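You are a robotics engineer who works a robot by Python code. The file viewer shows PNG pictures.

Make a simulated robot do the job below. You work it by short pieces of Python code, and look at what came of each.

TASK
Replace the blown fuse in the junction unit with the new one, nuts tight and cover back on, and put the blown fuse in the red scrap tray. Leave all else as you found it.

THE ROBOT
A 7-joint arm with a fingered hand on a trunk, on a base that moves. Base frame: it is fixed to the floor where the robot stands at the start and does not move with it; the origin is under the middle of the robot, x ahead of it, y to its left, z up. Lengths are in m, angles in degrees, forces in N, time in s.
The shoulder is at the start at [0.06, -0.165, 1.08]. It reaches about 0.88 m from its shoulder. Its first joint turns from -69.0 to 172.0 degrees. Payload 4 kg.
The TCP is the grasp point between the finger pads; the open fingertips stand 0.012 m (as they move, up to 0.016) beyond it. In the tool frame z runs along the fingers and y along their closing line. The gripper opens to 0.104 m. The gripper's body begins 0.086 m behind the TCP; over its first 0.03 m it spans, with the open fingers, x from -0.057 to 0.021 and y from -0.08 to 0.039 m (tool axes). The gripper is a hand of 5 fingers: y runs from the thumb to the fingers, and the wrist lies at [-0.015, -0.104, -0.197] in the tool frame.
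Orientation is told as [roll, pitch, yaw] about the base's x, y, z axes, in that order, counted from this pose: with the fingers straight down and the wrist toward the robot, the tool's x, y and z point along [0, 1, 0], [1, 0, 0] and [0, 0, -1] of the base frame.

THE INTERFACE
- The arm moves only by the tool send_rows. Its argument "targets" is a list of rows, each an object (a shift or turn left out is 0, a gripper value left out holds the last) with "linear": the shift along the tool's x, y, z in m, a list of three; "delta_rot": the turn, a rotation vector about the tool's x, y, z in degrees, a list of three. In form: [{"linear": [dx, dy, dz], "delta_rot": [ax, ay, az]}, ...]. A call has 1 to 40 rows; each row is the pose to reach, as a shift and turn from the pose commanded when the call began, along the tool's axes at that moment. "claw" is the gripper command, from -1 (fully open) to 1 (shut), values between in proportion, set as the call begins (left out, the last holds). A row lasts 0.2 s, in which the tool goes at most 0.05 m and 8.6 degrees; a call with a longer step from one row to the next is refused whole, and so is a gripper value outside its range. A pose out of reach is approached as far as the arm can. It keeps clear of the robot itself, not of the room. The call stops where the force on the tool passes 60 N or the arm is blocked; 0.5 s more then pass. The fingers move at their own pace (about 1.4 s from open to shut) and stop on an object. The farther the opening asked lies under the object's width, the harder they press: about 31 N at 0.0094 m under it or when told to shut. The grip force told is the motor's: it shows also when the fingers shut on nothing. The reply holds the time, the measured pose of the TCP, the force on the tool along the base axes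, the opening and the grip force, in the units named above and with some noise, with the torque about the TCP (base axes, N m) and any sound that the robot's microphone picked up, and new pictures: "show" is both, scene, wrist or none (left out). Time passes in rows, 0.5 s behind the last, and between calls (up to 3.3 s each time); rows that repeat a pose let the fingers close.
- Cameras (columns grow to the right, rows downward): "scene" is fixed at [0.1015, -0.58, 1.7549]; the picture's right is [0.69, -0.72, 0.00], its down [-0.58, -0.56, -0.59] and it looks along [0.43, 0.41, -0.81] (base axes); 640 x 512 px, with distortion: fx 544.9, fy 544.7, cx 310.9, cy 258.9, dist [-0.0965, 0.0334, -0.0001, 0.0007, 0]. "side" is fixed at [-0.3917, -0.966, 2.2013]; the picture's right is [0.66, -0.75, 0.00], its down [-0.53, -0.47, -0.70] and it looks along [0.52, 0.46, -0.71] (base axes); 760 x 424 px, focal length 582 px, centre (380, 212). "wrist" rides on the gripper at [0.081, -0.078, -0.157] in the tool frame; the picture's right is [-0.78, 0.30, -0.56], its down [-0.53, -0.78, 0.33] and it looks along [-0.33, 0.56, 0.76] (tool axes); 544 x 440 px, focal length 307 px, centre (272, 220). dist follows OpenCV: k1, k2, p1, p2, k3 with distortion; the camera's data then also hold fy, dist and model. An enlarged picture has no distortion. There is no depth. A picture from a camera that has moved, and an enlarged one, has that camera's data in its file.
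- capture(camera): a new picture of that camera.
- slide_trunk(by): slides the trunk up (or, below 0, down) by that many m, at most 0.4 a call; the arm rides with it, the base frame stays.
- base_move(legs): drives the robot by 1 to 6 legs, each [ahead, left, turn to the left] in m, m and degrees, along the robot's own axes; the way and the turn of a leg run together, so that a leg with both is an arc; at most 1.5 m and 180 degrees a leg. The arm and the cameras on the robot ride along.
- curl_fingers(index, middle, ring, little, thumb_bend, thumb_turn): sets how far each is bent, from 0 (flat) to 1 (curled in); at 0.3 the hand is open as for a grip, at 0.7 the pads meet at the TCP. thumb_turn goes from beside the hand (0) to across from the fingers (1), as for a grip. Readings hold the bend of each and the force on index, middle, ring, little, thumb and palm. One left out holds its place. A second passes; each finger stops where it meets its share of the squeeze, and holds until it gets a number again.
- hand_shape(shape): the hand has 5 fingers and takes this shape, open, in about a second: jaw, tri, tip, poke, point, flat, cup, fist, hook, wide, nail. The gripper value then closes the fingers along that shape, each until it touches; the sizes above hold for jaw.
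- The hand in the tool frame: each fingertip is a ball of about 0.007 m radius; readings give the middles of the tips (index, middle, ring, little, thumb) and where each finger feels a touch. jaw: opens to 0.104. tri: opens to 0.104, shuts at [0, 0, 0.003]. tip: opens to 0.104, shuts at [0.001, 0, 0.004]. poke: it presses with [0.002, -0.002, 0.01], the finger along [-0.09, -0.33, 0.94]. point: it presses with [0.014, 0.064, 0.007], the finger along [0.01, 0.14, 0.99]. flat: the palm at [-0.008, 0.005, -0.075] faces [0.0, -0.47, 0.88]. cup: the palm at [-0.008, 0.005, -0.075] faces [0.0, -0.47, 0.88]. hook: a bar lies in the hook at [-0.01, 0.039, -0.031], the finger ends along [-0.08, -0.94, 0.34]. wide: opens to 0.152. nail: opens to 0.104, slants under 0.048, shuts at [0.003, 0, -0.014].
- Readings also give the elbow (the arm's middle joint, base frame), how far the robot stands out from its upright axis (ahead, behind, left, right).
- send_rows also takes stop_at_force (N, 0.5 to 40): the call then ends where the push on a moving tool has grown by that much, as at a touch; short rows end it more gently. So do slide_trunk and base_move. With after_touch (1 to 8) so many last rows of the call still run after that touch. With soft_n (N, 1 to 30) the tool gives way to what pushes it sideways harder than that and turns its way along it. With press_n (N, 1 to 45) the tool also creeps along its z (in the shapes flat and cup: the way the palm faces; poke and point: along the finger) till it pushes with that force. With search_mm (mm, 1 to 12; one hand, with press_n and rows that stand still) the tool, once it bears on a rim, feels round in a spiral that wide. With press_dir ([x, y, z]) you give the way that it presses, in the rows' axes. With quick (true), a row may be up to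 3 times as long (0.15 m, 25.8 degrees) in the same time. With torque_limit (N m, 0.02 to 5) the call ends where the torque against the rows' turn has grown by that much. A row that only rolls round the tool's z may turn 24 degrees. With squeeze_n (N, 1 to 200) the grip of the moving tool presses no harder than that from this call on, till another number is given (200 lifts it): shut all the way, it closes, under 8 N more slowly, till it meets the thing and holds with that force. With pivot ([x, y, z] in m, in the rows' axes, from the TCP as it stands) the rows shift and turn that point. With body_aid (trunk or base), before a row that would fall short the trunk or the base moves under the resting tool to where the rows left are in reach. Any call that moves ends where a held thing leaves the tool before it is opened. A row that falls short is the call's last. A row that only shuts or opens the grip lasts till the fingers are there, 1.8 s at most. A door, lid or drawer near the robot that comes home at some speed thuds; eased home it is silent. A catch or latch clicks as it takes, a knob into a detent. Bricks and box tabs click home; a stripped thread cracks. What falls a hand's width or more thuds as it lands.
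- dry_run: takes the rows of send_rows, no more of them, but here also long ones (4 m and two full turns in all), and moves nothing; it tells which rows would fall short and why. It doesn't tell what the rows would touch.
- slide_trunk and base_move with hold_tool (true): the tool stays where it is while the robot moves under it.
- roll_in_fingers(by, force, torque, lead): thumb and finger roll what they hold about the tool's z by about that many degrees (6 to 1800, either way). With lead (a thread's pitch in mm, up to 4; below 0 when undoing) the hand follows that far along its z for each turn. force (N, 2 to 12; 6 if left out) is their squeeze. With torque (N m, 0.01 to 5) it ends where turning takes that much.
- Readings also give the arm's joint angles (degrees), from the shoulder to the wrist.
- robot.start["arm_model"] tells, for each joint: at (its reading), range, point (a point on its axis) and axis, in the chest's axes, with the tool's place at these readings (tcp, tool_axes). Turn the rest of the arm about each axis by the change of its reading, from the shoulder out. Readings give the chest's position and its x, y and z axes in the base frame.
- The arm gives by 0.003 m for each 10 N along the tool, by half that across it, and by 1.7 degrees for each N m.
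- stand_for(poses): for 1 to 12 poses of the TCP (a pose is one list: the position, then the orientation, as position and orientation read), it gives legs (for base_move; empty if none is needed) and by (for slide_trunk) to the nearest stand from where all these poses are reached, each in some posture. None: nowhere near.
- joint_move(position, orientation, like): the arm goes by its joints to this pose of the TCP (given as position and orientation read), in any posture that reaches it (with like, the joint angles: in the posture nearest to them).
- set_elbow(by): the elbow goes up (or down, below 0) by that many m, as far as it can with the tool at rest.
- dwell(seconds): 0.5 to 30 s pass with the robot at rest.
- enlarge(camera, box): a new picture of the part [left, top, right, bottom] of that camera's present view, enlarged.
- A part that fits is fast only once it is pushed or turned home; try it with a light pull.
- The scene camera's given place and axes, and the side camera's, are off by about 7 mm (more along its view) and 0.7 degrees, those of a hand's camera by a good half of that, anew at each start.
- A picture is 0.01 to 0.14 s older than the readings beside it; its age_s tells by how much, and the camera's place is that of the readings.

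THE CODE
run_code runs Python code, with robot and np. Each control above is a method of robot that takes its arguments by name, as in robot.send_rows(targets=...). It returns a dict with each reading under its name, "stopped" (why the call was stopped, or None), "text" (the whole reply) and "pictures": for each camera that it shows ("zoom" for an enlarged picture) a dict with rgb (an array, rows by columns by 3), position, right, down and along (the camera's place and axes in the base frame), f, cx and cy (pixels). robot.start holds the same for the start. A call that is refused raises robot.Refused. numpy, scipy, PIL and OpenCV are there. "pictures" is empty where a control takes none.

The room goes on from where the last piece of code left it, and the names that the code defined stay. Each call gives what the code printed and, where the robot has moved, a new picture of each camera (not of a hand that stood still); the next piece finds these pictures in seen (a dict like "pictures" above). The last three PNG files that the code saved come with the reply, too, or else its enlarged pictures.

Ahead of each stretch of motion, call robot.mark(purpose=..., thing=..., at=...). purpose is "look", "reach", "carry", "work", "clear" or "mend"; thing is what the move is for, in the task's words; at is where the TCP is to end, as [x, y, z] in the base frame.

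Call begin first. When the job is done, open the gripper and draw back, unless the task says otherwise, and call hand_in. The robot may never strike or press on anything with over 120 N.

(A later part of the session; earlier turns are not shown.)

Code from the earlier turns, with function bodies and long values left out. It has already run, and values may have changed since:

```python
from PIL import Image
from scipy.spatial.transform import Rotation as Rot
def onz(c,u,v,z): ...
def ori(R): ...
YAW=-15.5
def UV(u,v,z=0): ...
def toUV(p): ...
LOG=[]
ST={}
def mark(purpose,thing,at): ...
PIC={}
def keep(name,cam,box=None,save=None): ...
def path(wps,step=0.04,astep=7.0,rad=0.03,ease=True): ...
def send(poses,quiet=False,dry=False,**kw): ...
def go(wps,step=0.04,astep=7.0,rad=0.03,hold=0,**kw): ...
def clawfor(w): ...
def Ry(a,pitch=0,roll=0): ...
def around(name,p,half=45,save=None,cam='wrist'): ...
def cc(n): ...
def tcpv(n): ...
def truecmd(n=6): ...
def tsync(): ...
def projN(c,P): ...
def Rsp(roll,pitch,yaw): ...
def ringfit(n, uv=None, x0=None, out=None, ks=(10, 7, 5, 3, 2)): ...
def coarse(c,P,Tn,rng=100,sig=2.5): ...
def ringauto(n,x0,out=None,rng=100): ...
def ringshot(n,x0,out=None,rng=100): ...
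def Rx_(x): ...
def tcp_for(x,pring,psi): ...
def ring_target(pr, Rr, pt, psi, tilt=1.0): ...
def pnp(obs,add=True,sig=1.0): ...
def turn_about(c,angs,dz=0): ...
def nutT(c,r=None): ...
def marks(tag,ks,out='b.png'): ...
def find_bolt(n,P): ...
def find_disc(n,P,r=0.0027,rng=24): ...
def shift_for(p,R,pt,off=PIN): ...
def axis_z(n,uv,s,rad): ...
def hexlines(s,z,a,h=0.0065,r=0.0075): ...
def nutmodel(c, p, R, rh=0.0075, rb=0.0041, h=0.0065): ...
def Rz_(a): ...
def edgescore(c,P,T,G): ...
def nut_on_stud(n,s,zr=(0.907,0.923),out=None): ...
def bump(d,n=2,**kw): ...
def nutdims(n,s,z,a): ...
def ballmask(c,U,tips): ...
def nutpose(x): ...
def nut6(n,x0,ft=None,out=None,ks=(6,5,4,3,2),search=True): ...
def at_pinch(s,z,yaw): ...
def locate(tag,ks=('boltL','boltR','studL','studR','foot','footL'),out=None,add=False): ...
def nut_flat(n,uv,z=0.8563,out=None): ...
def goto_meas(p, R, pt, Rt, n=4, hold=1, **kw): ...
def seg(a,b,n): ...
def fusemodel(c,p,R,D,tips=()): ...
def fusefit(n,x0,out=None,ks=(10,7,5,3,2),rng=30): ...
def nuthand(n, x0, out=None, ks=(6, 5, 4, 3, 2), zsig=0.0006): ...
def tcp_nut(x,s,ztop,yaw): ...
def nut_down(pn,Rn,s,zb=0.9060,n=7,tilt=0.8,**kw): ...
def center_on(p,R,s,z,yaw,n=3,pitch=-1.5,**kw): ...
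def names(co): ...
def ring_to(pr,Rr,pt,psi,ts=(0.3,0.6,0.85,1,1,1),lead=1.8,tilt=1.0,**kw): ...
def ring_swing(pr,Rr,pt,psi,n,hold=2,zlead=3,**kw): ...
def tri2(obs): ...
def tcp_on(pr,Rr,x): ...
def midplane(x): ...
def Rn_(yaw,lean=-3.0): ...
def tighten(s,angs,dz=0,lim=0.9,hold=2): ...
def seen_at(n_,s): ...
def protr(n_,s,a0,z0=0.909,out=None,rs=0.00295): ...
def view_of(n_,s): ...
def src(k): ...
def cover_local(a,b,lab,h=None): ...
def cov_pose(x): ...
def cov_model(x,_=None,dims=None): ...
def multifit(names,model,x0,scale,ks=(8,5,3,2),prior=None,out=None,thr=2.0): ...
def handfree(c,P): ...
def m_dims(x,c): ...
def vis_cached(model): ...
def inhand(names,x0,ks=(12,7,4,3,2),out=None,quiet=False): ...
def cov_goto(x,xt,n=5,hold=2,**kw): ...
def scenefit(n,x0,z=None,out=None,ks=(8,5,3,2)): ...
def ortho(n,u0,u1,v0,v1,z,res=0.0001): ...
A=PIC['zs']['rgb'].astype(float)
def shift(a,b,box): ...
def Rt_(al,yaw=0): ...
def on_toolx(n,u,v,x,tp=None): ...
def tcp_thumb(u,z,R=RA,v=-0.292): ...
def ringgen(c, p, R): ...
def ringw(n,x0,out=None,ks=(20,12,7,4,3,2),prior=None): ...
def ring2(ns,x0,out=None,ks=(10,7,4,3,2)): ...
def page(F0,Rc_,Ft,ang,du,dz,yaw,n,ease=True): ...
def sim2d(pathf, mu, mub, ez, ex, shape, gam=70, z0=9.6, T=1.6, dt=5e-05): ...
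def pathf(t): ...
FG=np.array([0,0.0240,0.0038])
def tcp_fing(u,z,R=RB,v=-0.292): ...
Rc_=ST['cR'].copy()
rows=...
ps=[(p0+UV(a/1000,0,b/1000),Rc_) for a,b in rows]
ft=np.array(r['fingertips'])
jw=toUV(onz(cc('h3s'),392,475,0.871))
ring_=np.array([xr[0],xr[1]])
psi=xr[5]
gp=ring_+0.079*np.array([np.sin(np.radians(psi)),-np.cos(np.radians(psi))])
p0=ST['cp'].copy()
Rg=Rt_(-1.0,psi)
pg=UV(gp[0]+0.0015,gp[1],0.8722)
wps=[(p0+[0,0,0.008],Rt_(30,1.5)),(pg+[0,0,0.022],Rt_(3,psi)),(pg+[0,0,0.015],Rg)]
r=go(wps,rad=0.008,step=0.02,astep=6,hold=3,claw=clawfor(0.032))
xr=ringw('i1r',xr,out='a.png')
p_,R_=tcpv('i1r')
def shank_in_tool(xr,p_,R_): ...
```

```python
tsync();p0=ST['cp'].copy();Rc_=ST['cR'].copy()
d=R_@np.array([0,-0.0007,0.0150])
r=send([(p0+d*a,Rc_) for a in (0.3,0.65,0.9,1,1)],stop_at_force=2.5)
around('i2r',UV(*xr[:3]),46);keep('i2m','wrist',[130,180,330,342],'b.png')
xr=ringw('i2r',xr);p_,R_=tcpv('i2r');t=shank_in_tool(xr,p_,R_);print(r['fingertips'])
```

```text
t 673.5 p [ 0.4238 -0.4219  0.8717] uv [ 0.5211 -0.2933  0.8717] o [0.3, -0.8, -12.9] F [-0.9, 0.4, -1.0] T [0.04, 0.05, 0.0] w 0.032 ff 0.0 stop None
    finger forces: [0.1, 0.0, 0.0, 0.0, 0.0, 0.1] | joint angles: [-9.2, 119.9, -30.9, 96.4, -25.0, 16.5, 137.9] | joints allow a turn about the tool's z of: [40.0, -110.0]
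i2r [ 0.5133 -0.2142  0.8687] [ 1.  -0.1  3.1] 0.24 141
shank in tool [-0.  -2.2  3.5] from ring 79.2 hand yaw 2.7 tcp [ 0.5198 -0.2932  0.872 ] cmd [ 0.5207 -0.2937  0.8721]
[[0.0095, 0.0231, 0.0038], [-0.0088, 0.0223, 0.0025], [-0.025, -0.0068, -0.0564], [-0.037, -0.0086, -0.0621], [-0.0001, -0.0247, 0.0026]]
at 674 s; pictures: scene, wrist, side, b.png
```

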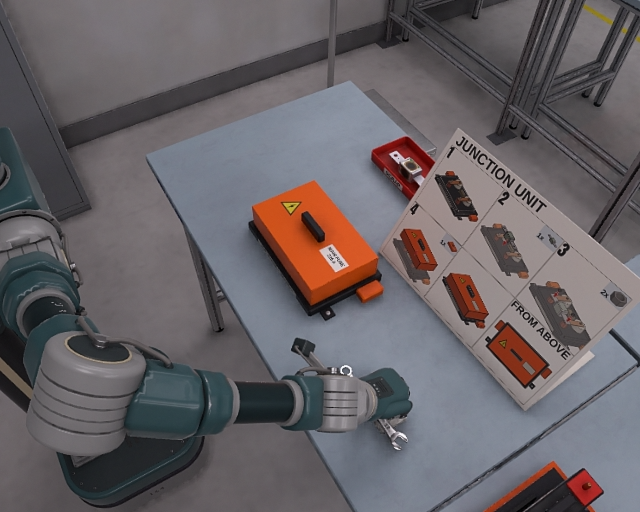

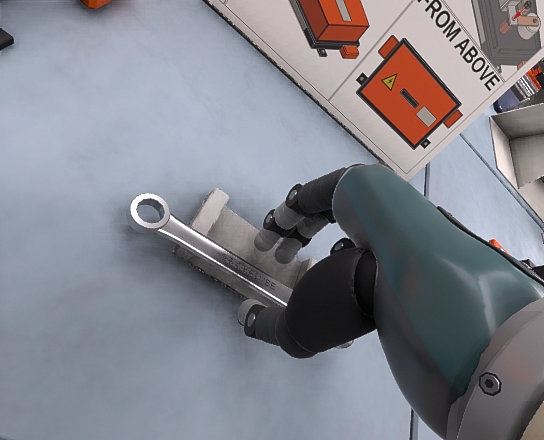

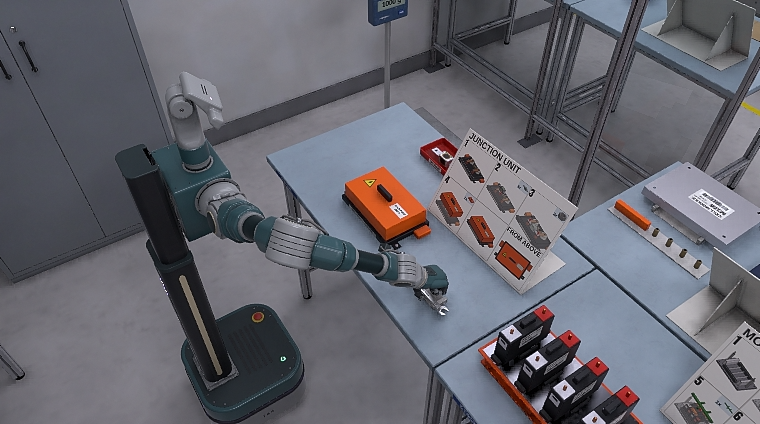

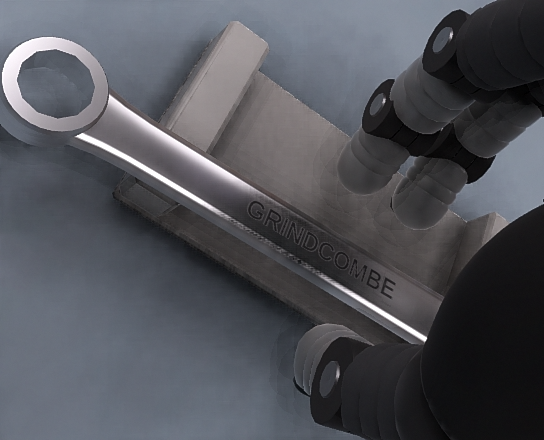

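```python
tsync();p0=ST['cp'].copy()+[0,0,-0.0003];Rc_=ST['cR'].copy()
r=send([(p0,Rc_)]*2,claw=clawfor(0.008),squeeze_n=6)
around('i3r',UV(*xr[:3]),46);keep('i3m','wrist',[130,180,330,342],'a.png')
xr=ringw('i3r',xr);p_,R_=tcpv('i3r');t=shank_in_tool(xr,p_,R_)
if abs(xr[3])<14 and r['gripper_width']>0.007:
    pr_=UV(*xr[:3]);D=Rot.from_euler('z',-xr[5],degrees=True).as_matrix();goal=UV(0.5342,-0.2118,xr[2])
    tp=p0+(goal+D@(p_-pr_)-p_)+[0,0,0.0002];print(toUV(tp))
    mark('mend','spanner',tp)
    ps=[(p0+(tp-p0)*a,Rot.from_euler('z',-xr[5]*a,degrees=True).as_matrix()@Rc_) for a in (0.15,0.4,0.68,0.9,1)]
    r=send(ps,stop_at_force=6)
    around('i4r',goal,46);keep('i4m','wrist',[130,180,330,342],'b.png')
    xr=ringw('i4r',np.r_[toUV(goal),xr[3:5],0]);p_,R_=tcpv('i4r');t=shank_in_tool(xr,p_,R_)
```

```text
t 675.4 p [ 0.4238 -0.4218  0.872 ] uv [ 0.5211 -0.2932  0.872 ] o [0.3, -0.8, -12.9] F [-0.8, 0.3, 0.9] T [0.01, 0.0, 0.0] w 0.0159 ff 5.6 stop None
    finger forces: [1.4, 1.6, 0.1, 0.0, 3.2, 0.1] | touch: [[0.0082, 0.0079, 0.0036], [-0.0088, 0.0084, 0.004], -, -, [-0.0007, -0.0037, 0.0029]] | joint angles: [-9.2, 120.0, -30.9, 96.4, -25.0, 16.5, 137.9] | joints allow a turn about the tool's z of: [40.0, -110.0]
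i3r [ 0.5208 -0.2139  0.869 ] [ 1.3 -0.1  0.8] 0.22 143
shank in tool [-0.1  2.1  3.5] from ring 79.2 hand yaw 2.7 tcp [ 0.5198 -0.2931  0.8725] cmd [ 0.5198 -0.2935  0.872 ]
[ 0.5329 -0.2916  0.872 ]
t 676.9 p [ 0.4346 -0.4223  0.8726] uv [ 0.5316 -0.2908  0.8726] o [0.0, -1.2, -13.3] F [-1.4, -0.3, 1.5] T [-0.05, -0.02, 0.0] w 0.0136 ff 6.3 stop None
    finger forces: [2.0, 2.6, 0.0, 0.0, 5.1, 0.0] | touch: [[0.0093, 0.008, 0.0044], [-0.0083, 0.007, 0.0035], -, -, [0.0, -0.0062, 0.0034]] | joint angles: [-12.5, 120.5, -28.0, 95.7, -24.6, 15.5, 139.0] | joints allow a turn about the tool's z of: [30.0, -100.0]
i4r [ 0.5334 -0.2115  0.8713] [ 1.2 -0.3  0.1] 0.24 143
shank in tool [-0.   1.3  3.8] from ring 79.4 hand yaw 2.3 tcp [ 0.5321 -0.2909  0.8747] cmd [ 0.5326 -0.2916  0.8724]
at 677 s; pictures: scene, wrist, side, a.png, b.png
```

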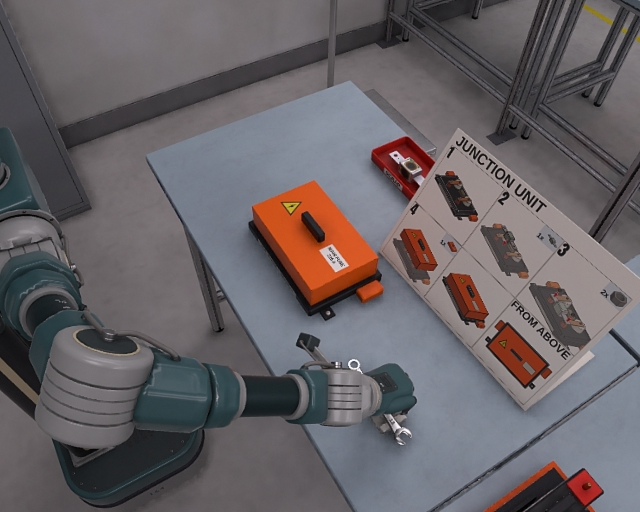

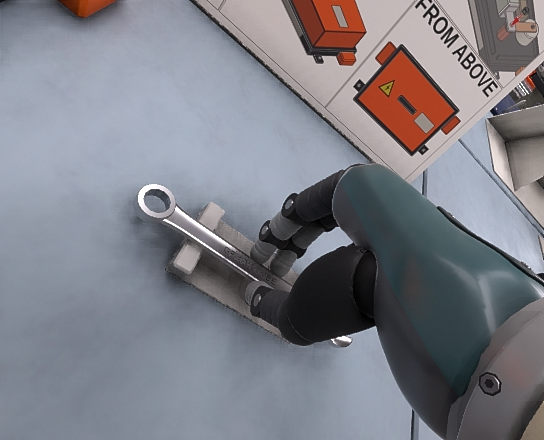

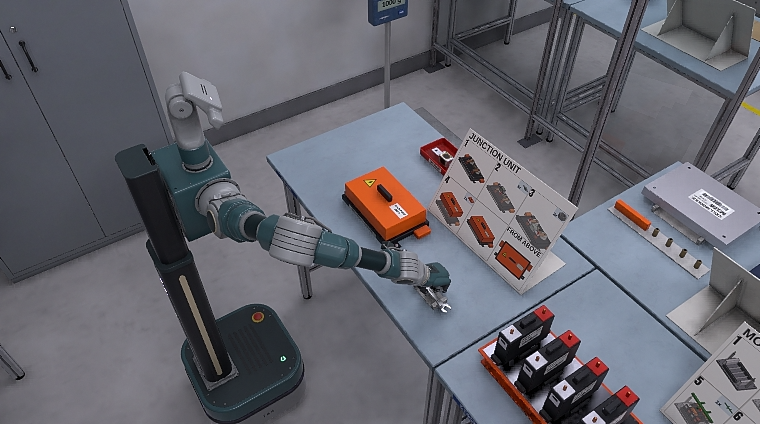

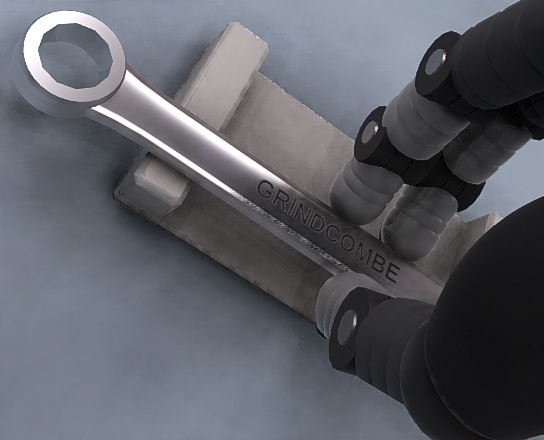

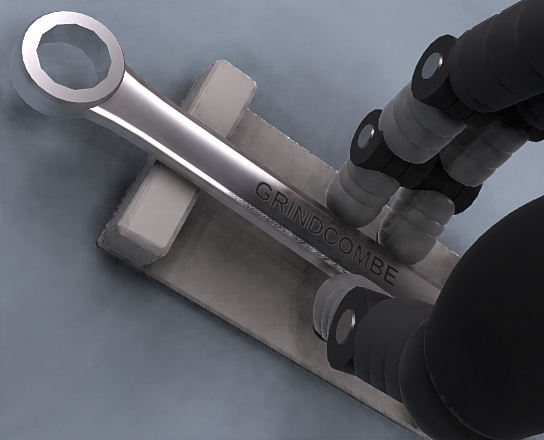

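```python
tsync();p0=ST['cp'].copy();Rc_=ST['cR'].copy()
pend=UV(0.50,-0.20,1.06)
mark('clear','spanner',pend)
r=send([(p0,Rc_)],claw=clawfor(0.034),squeeze_n=200)
wps=[(p0+[0,0,0.07],Rc_),(pend,Ry(0,0))]
go(wps,dry=True,step=0.035,rad=0.025)
r=go(wps,step=0.035,rad=0.025,claw=clawfor(0.045))
keep('j1','scene',[235,170,395,330]);keep('j2','scene',[320,345,450,449]);keep('j3','scene',[355,115,465,203])
around('j4',UV(0.534,-0.28,0.869),90)
S=Image.new('RGB',(1280,1024))
for i,n in enumerate(('j1','j2','j3','j4')): S.paste(Image.fromarray(PIC[n]['rgb']),(640*(i%2),512*(i//2)))
S.save('a.png')
B=PIC['j1']['rgb'];print('cover label',shift(A,B,(328,240,435,332)),'triangle',shift(A,B,(200,90,285,150)))
print([(l['clock'],[x for x in l['text'].split('\n') if x.startswith('heard')]) for l in LOG if 'heard' in l['text']])
```

```text
t 678.6 p [ 0.4351 -0.4223  0.8724] uv [ 0.5321 -0.2907  0.8724] o [0.0, -1.2, -13.3] F [-0.2, 1.2, -0.1] T [0.03, -0.01, 0.01] w 0.035 ff 0.0 stop None
    mean force: [-0.06, 0.03, 0.4] | finger forces: [0.0, 0.1, 0.0, 0.0, 0.1, 0.1] | joint angles: [-12.5, 120.5, -28.0, 95.7, -24.6, 15.4, 139.0] | joints allow a turn about the tool's z of: [30.0, -100.0]
8 rows every row is in reach
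fingertips at the last pose, as now bent (base frame): [[0.455, -0.324, 1.056], [0.45, -0.341, 1.056], [0.415, -0.348, 1.116], [0.413, -0.36, 1.123], [0.405, -0.32, 1.057]]
t 680.7 p [ 0.4303 -0.3282  1.0605] uv [ 0.5024 -0.2013  1.0605] o [0.2, 0.3, -15.5] F [0.5, 1.0, 0.2] T [-0.02, -0.03, 0.0] w 0.0456 ff 0.1 stop None
    finger forces: [0.1, 0.0, 0.1, 0.1, 0.0, 0.1] | joint angles: [5.2, 147.2, -29.0, 109.6, -18.9, 28.1, 155.1] | joints allow a turn about the tool's z of: [0.0, -360.0]
cover label (array([ 0.91, -0.14], dtype=float32), 0.526) triangle (array([ 0., -0.], dtype=float32), 1.0)
[(13.6, ['heard: pop']), (645.2, ['heard: snap'])]
at 681 s; pictures: scene, wrist, side, a.png
```

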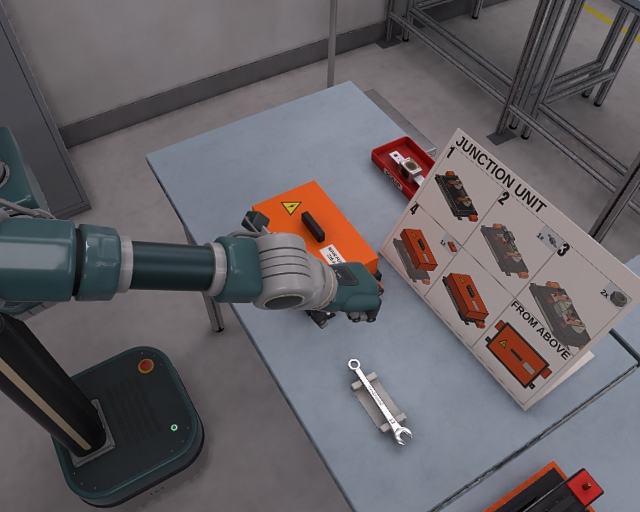

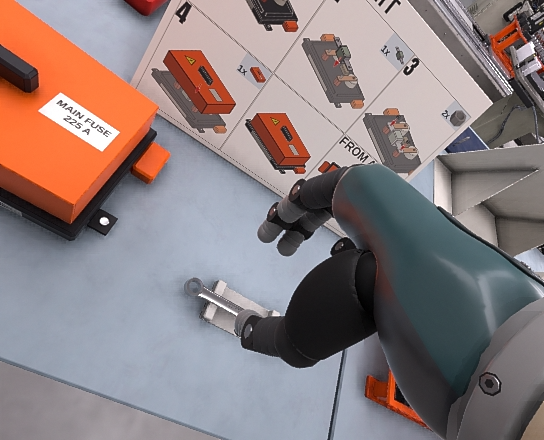

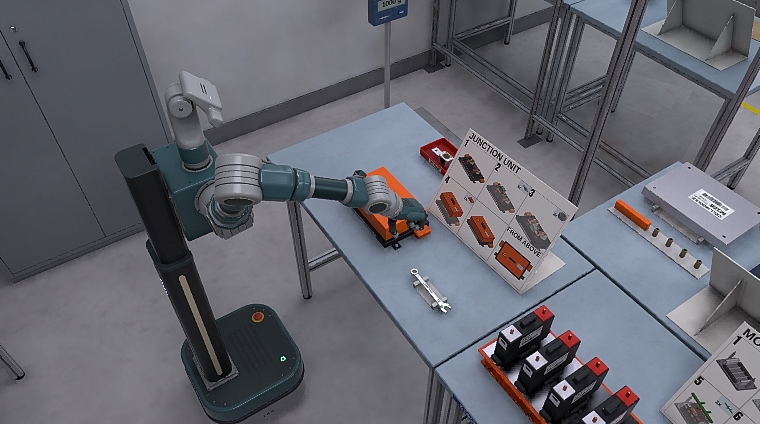

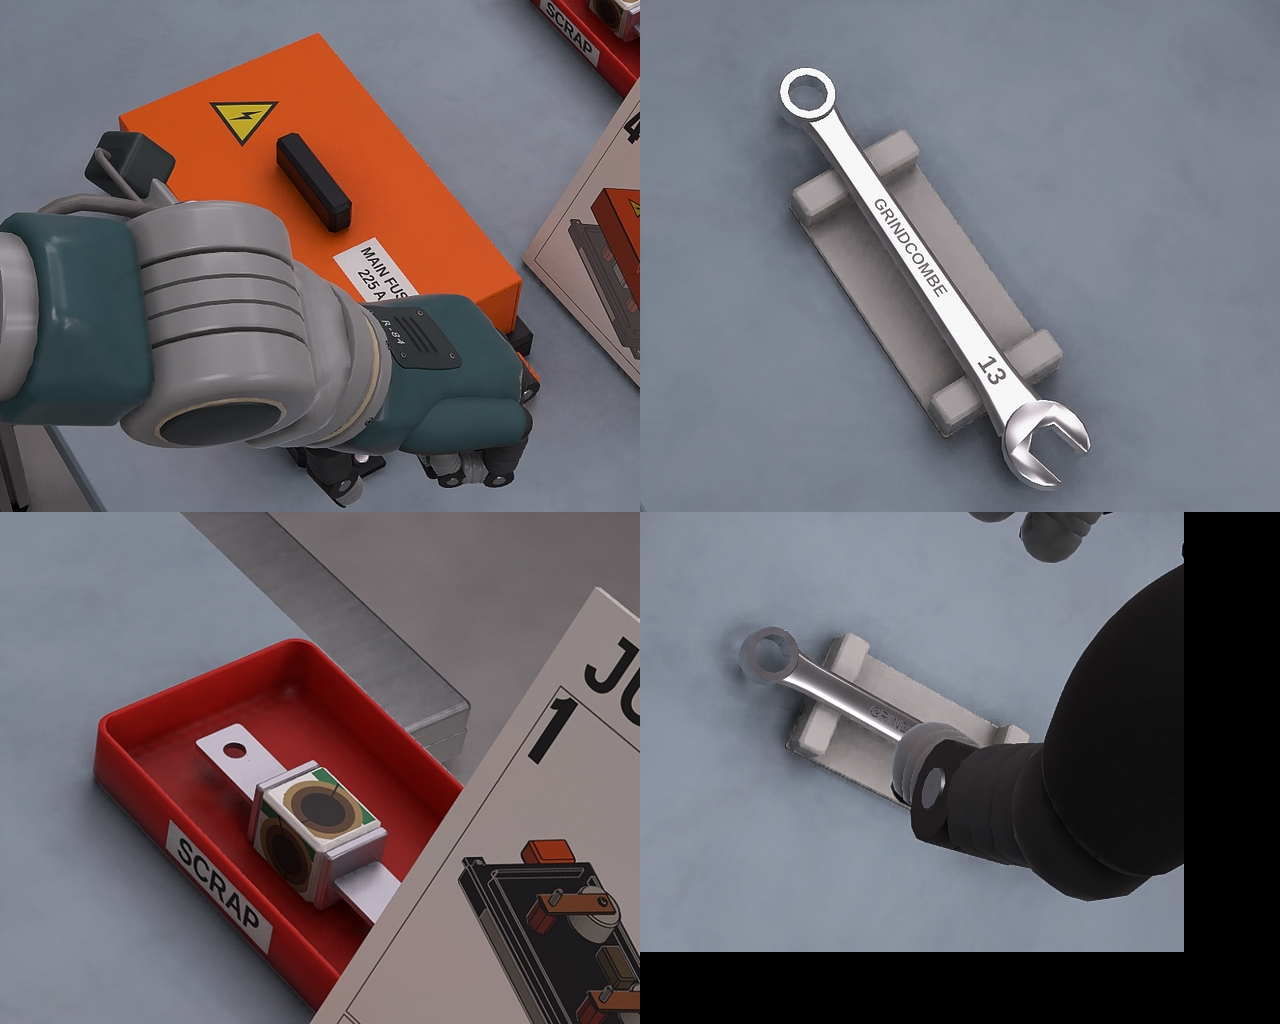

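Request:
hand_in()

```text
Handed in.
```

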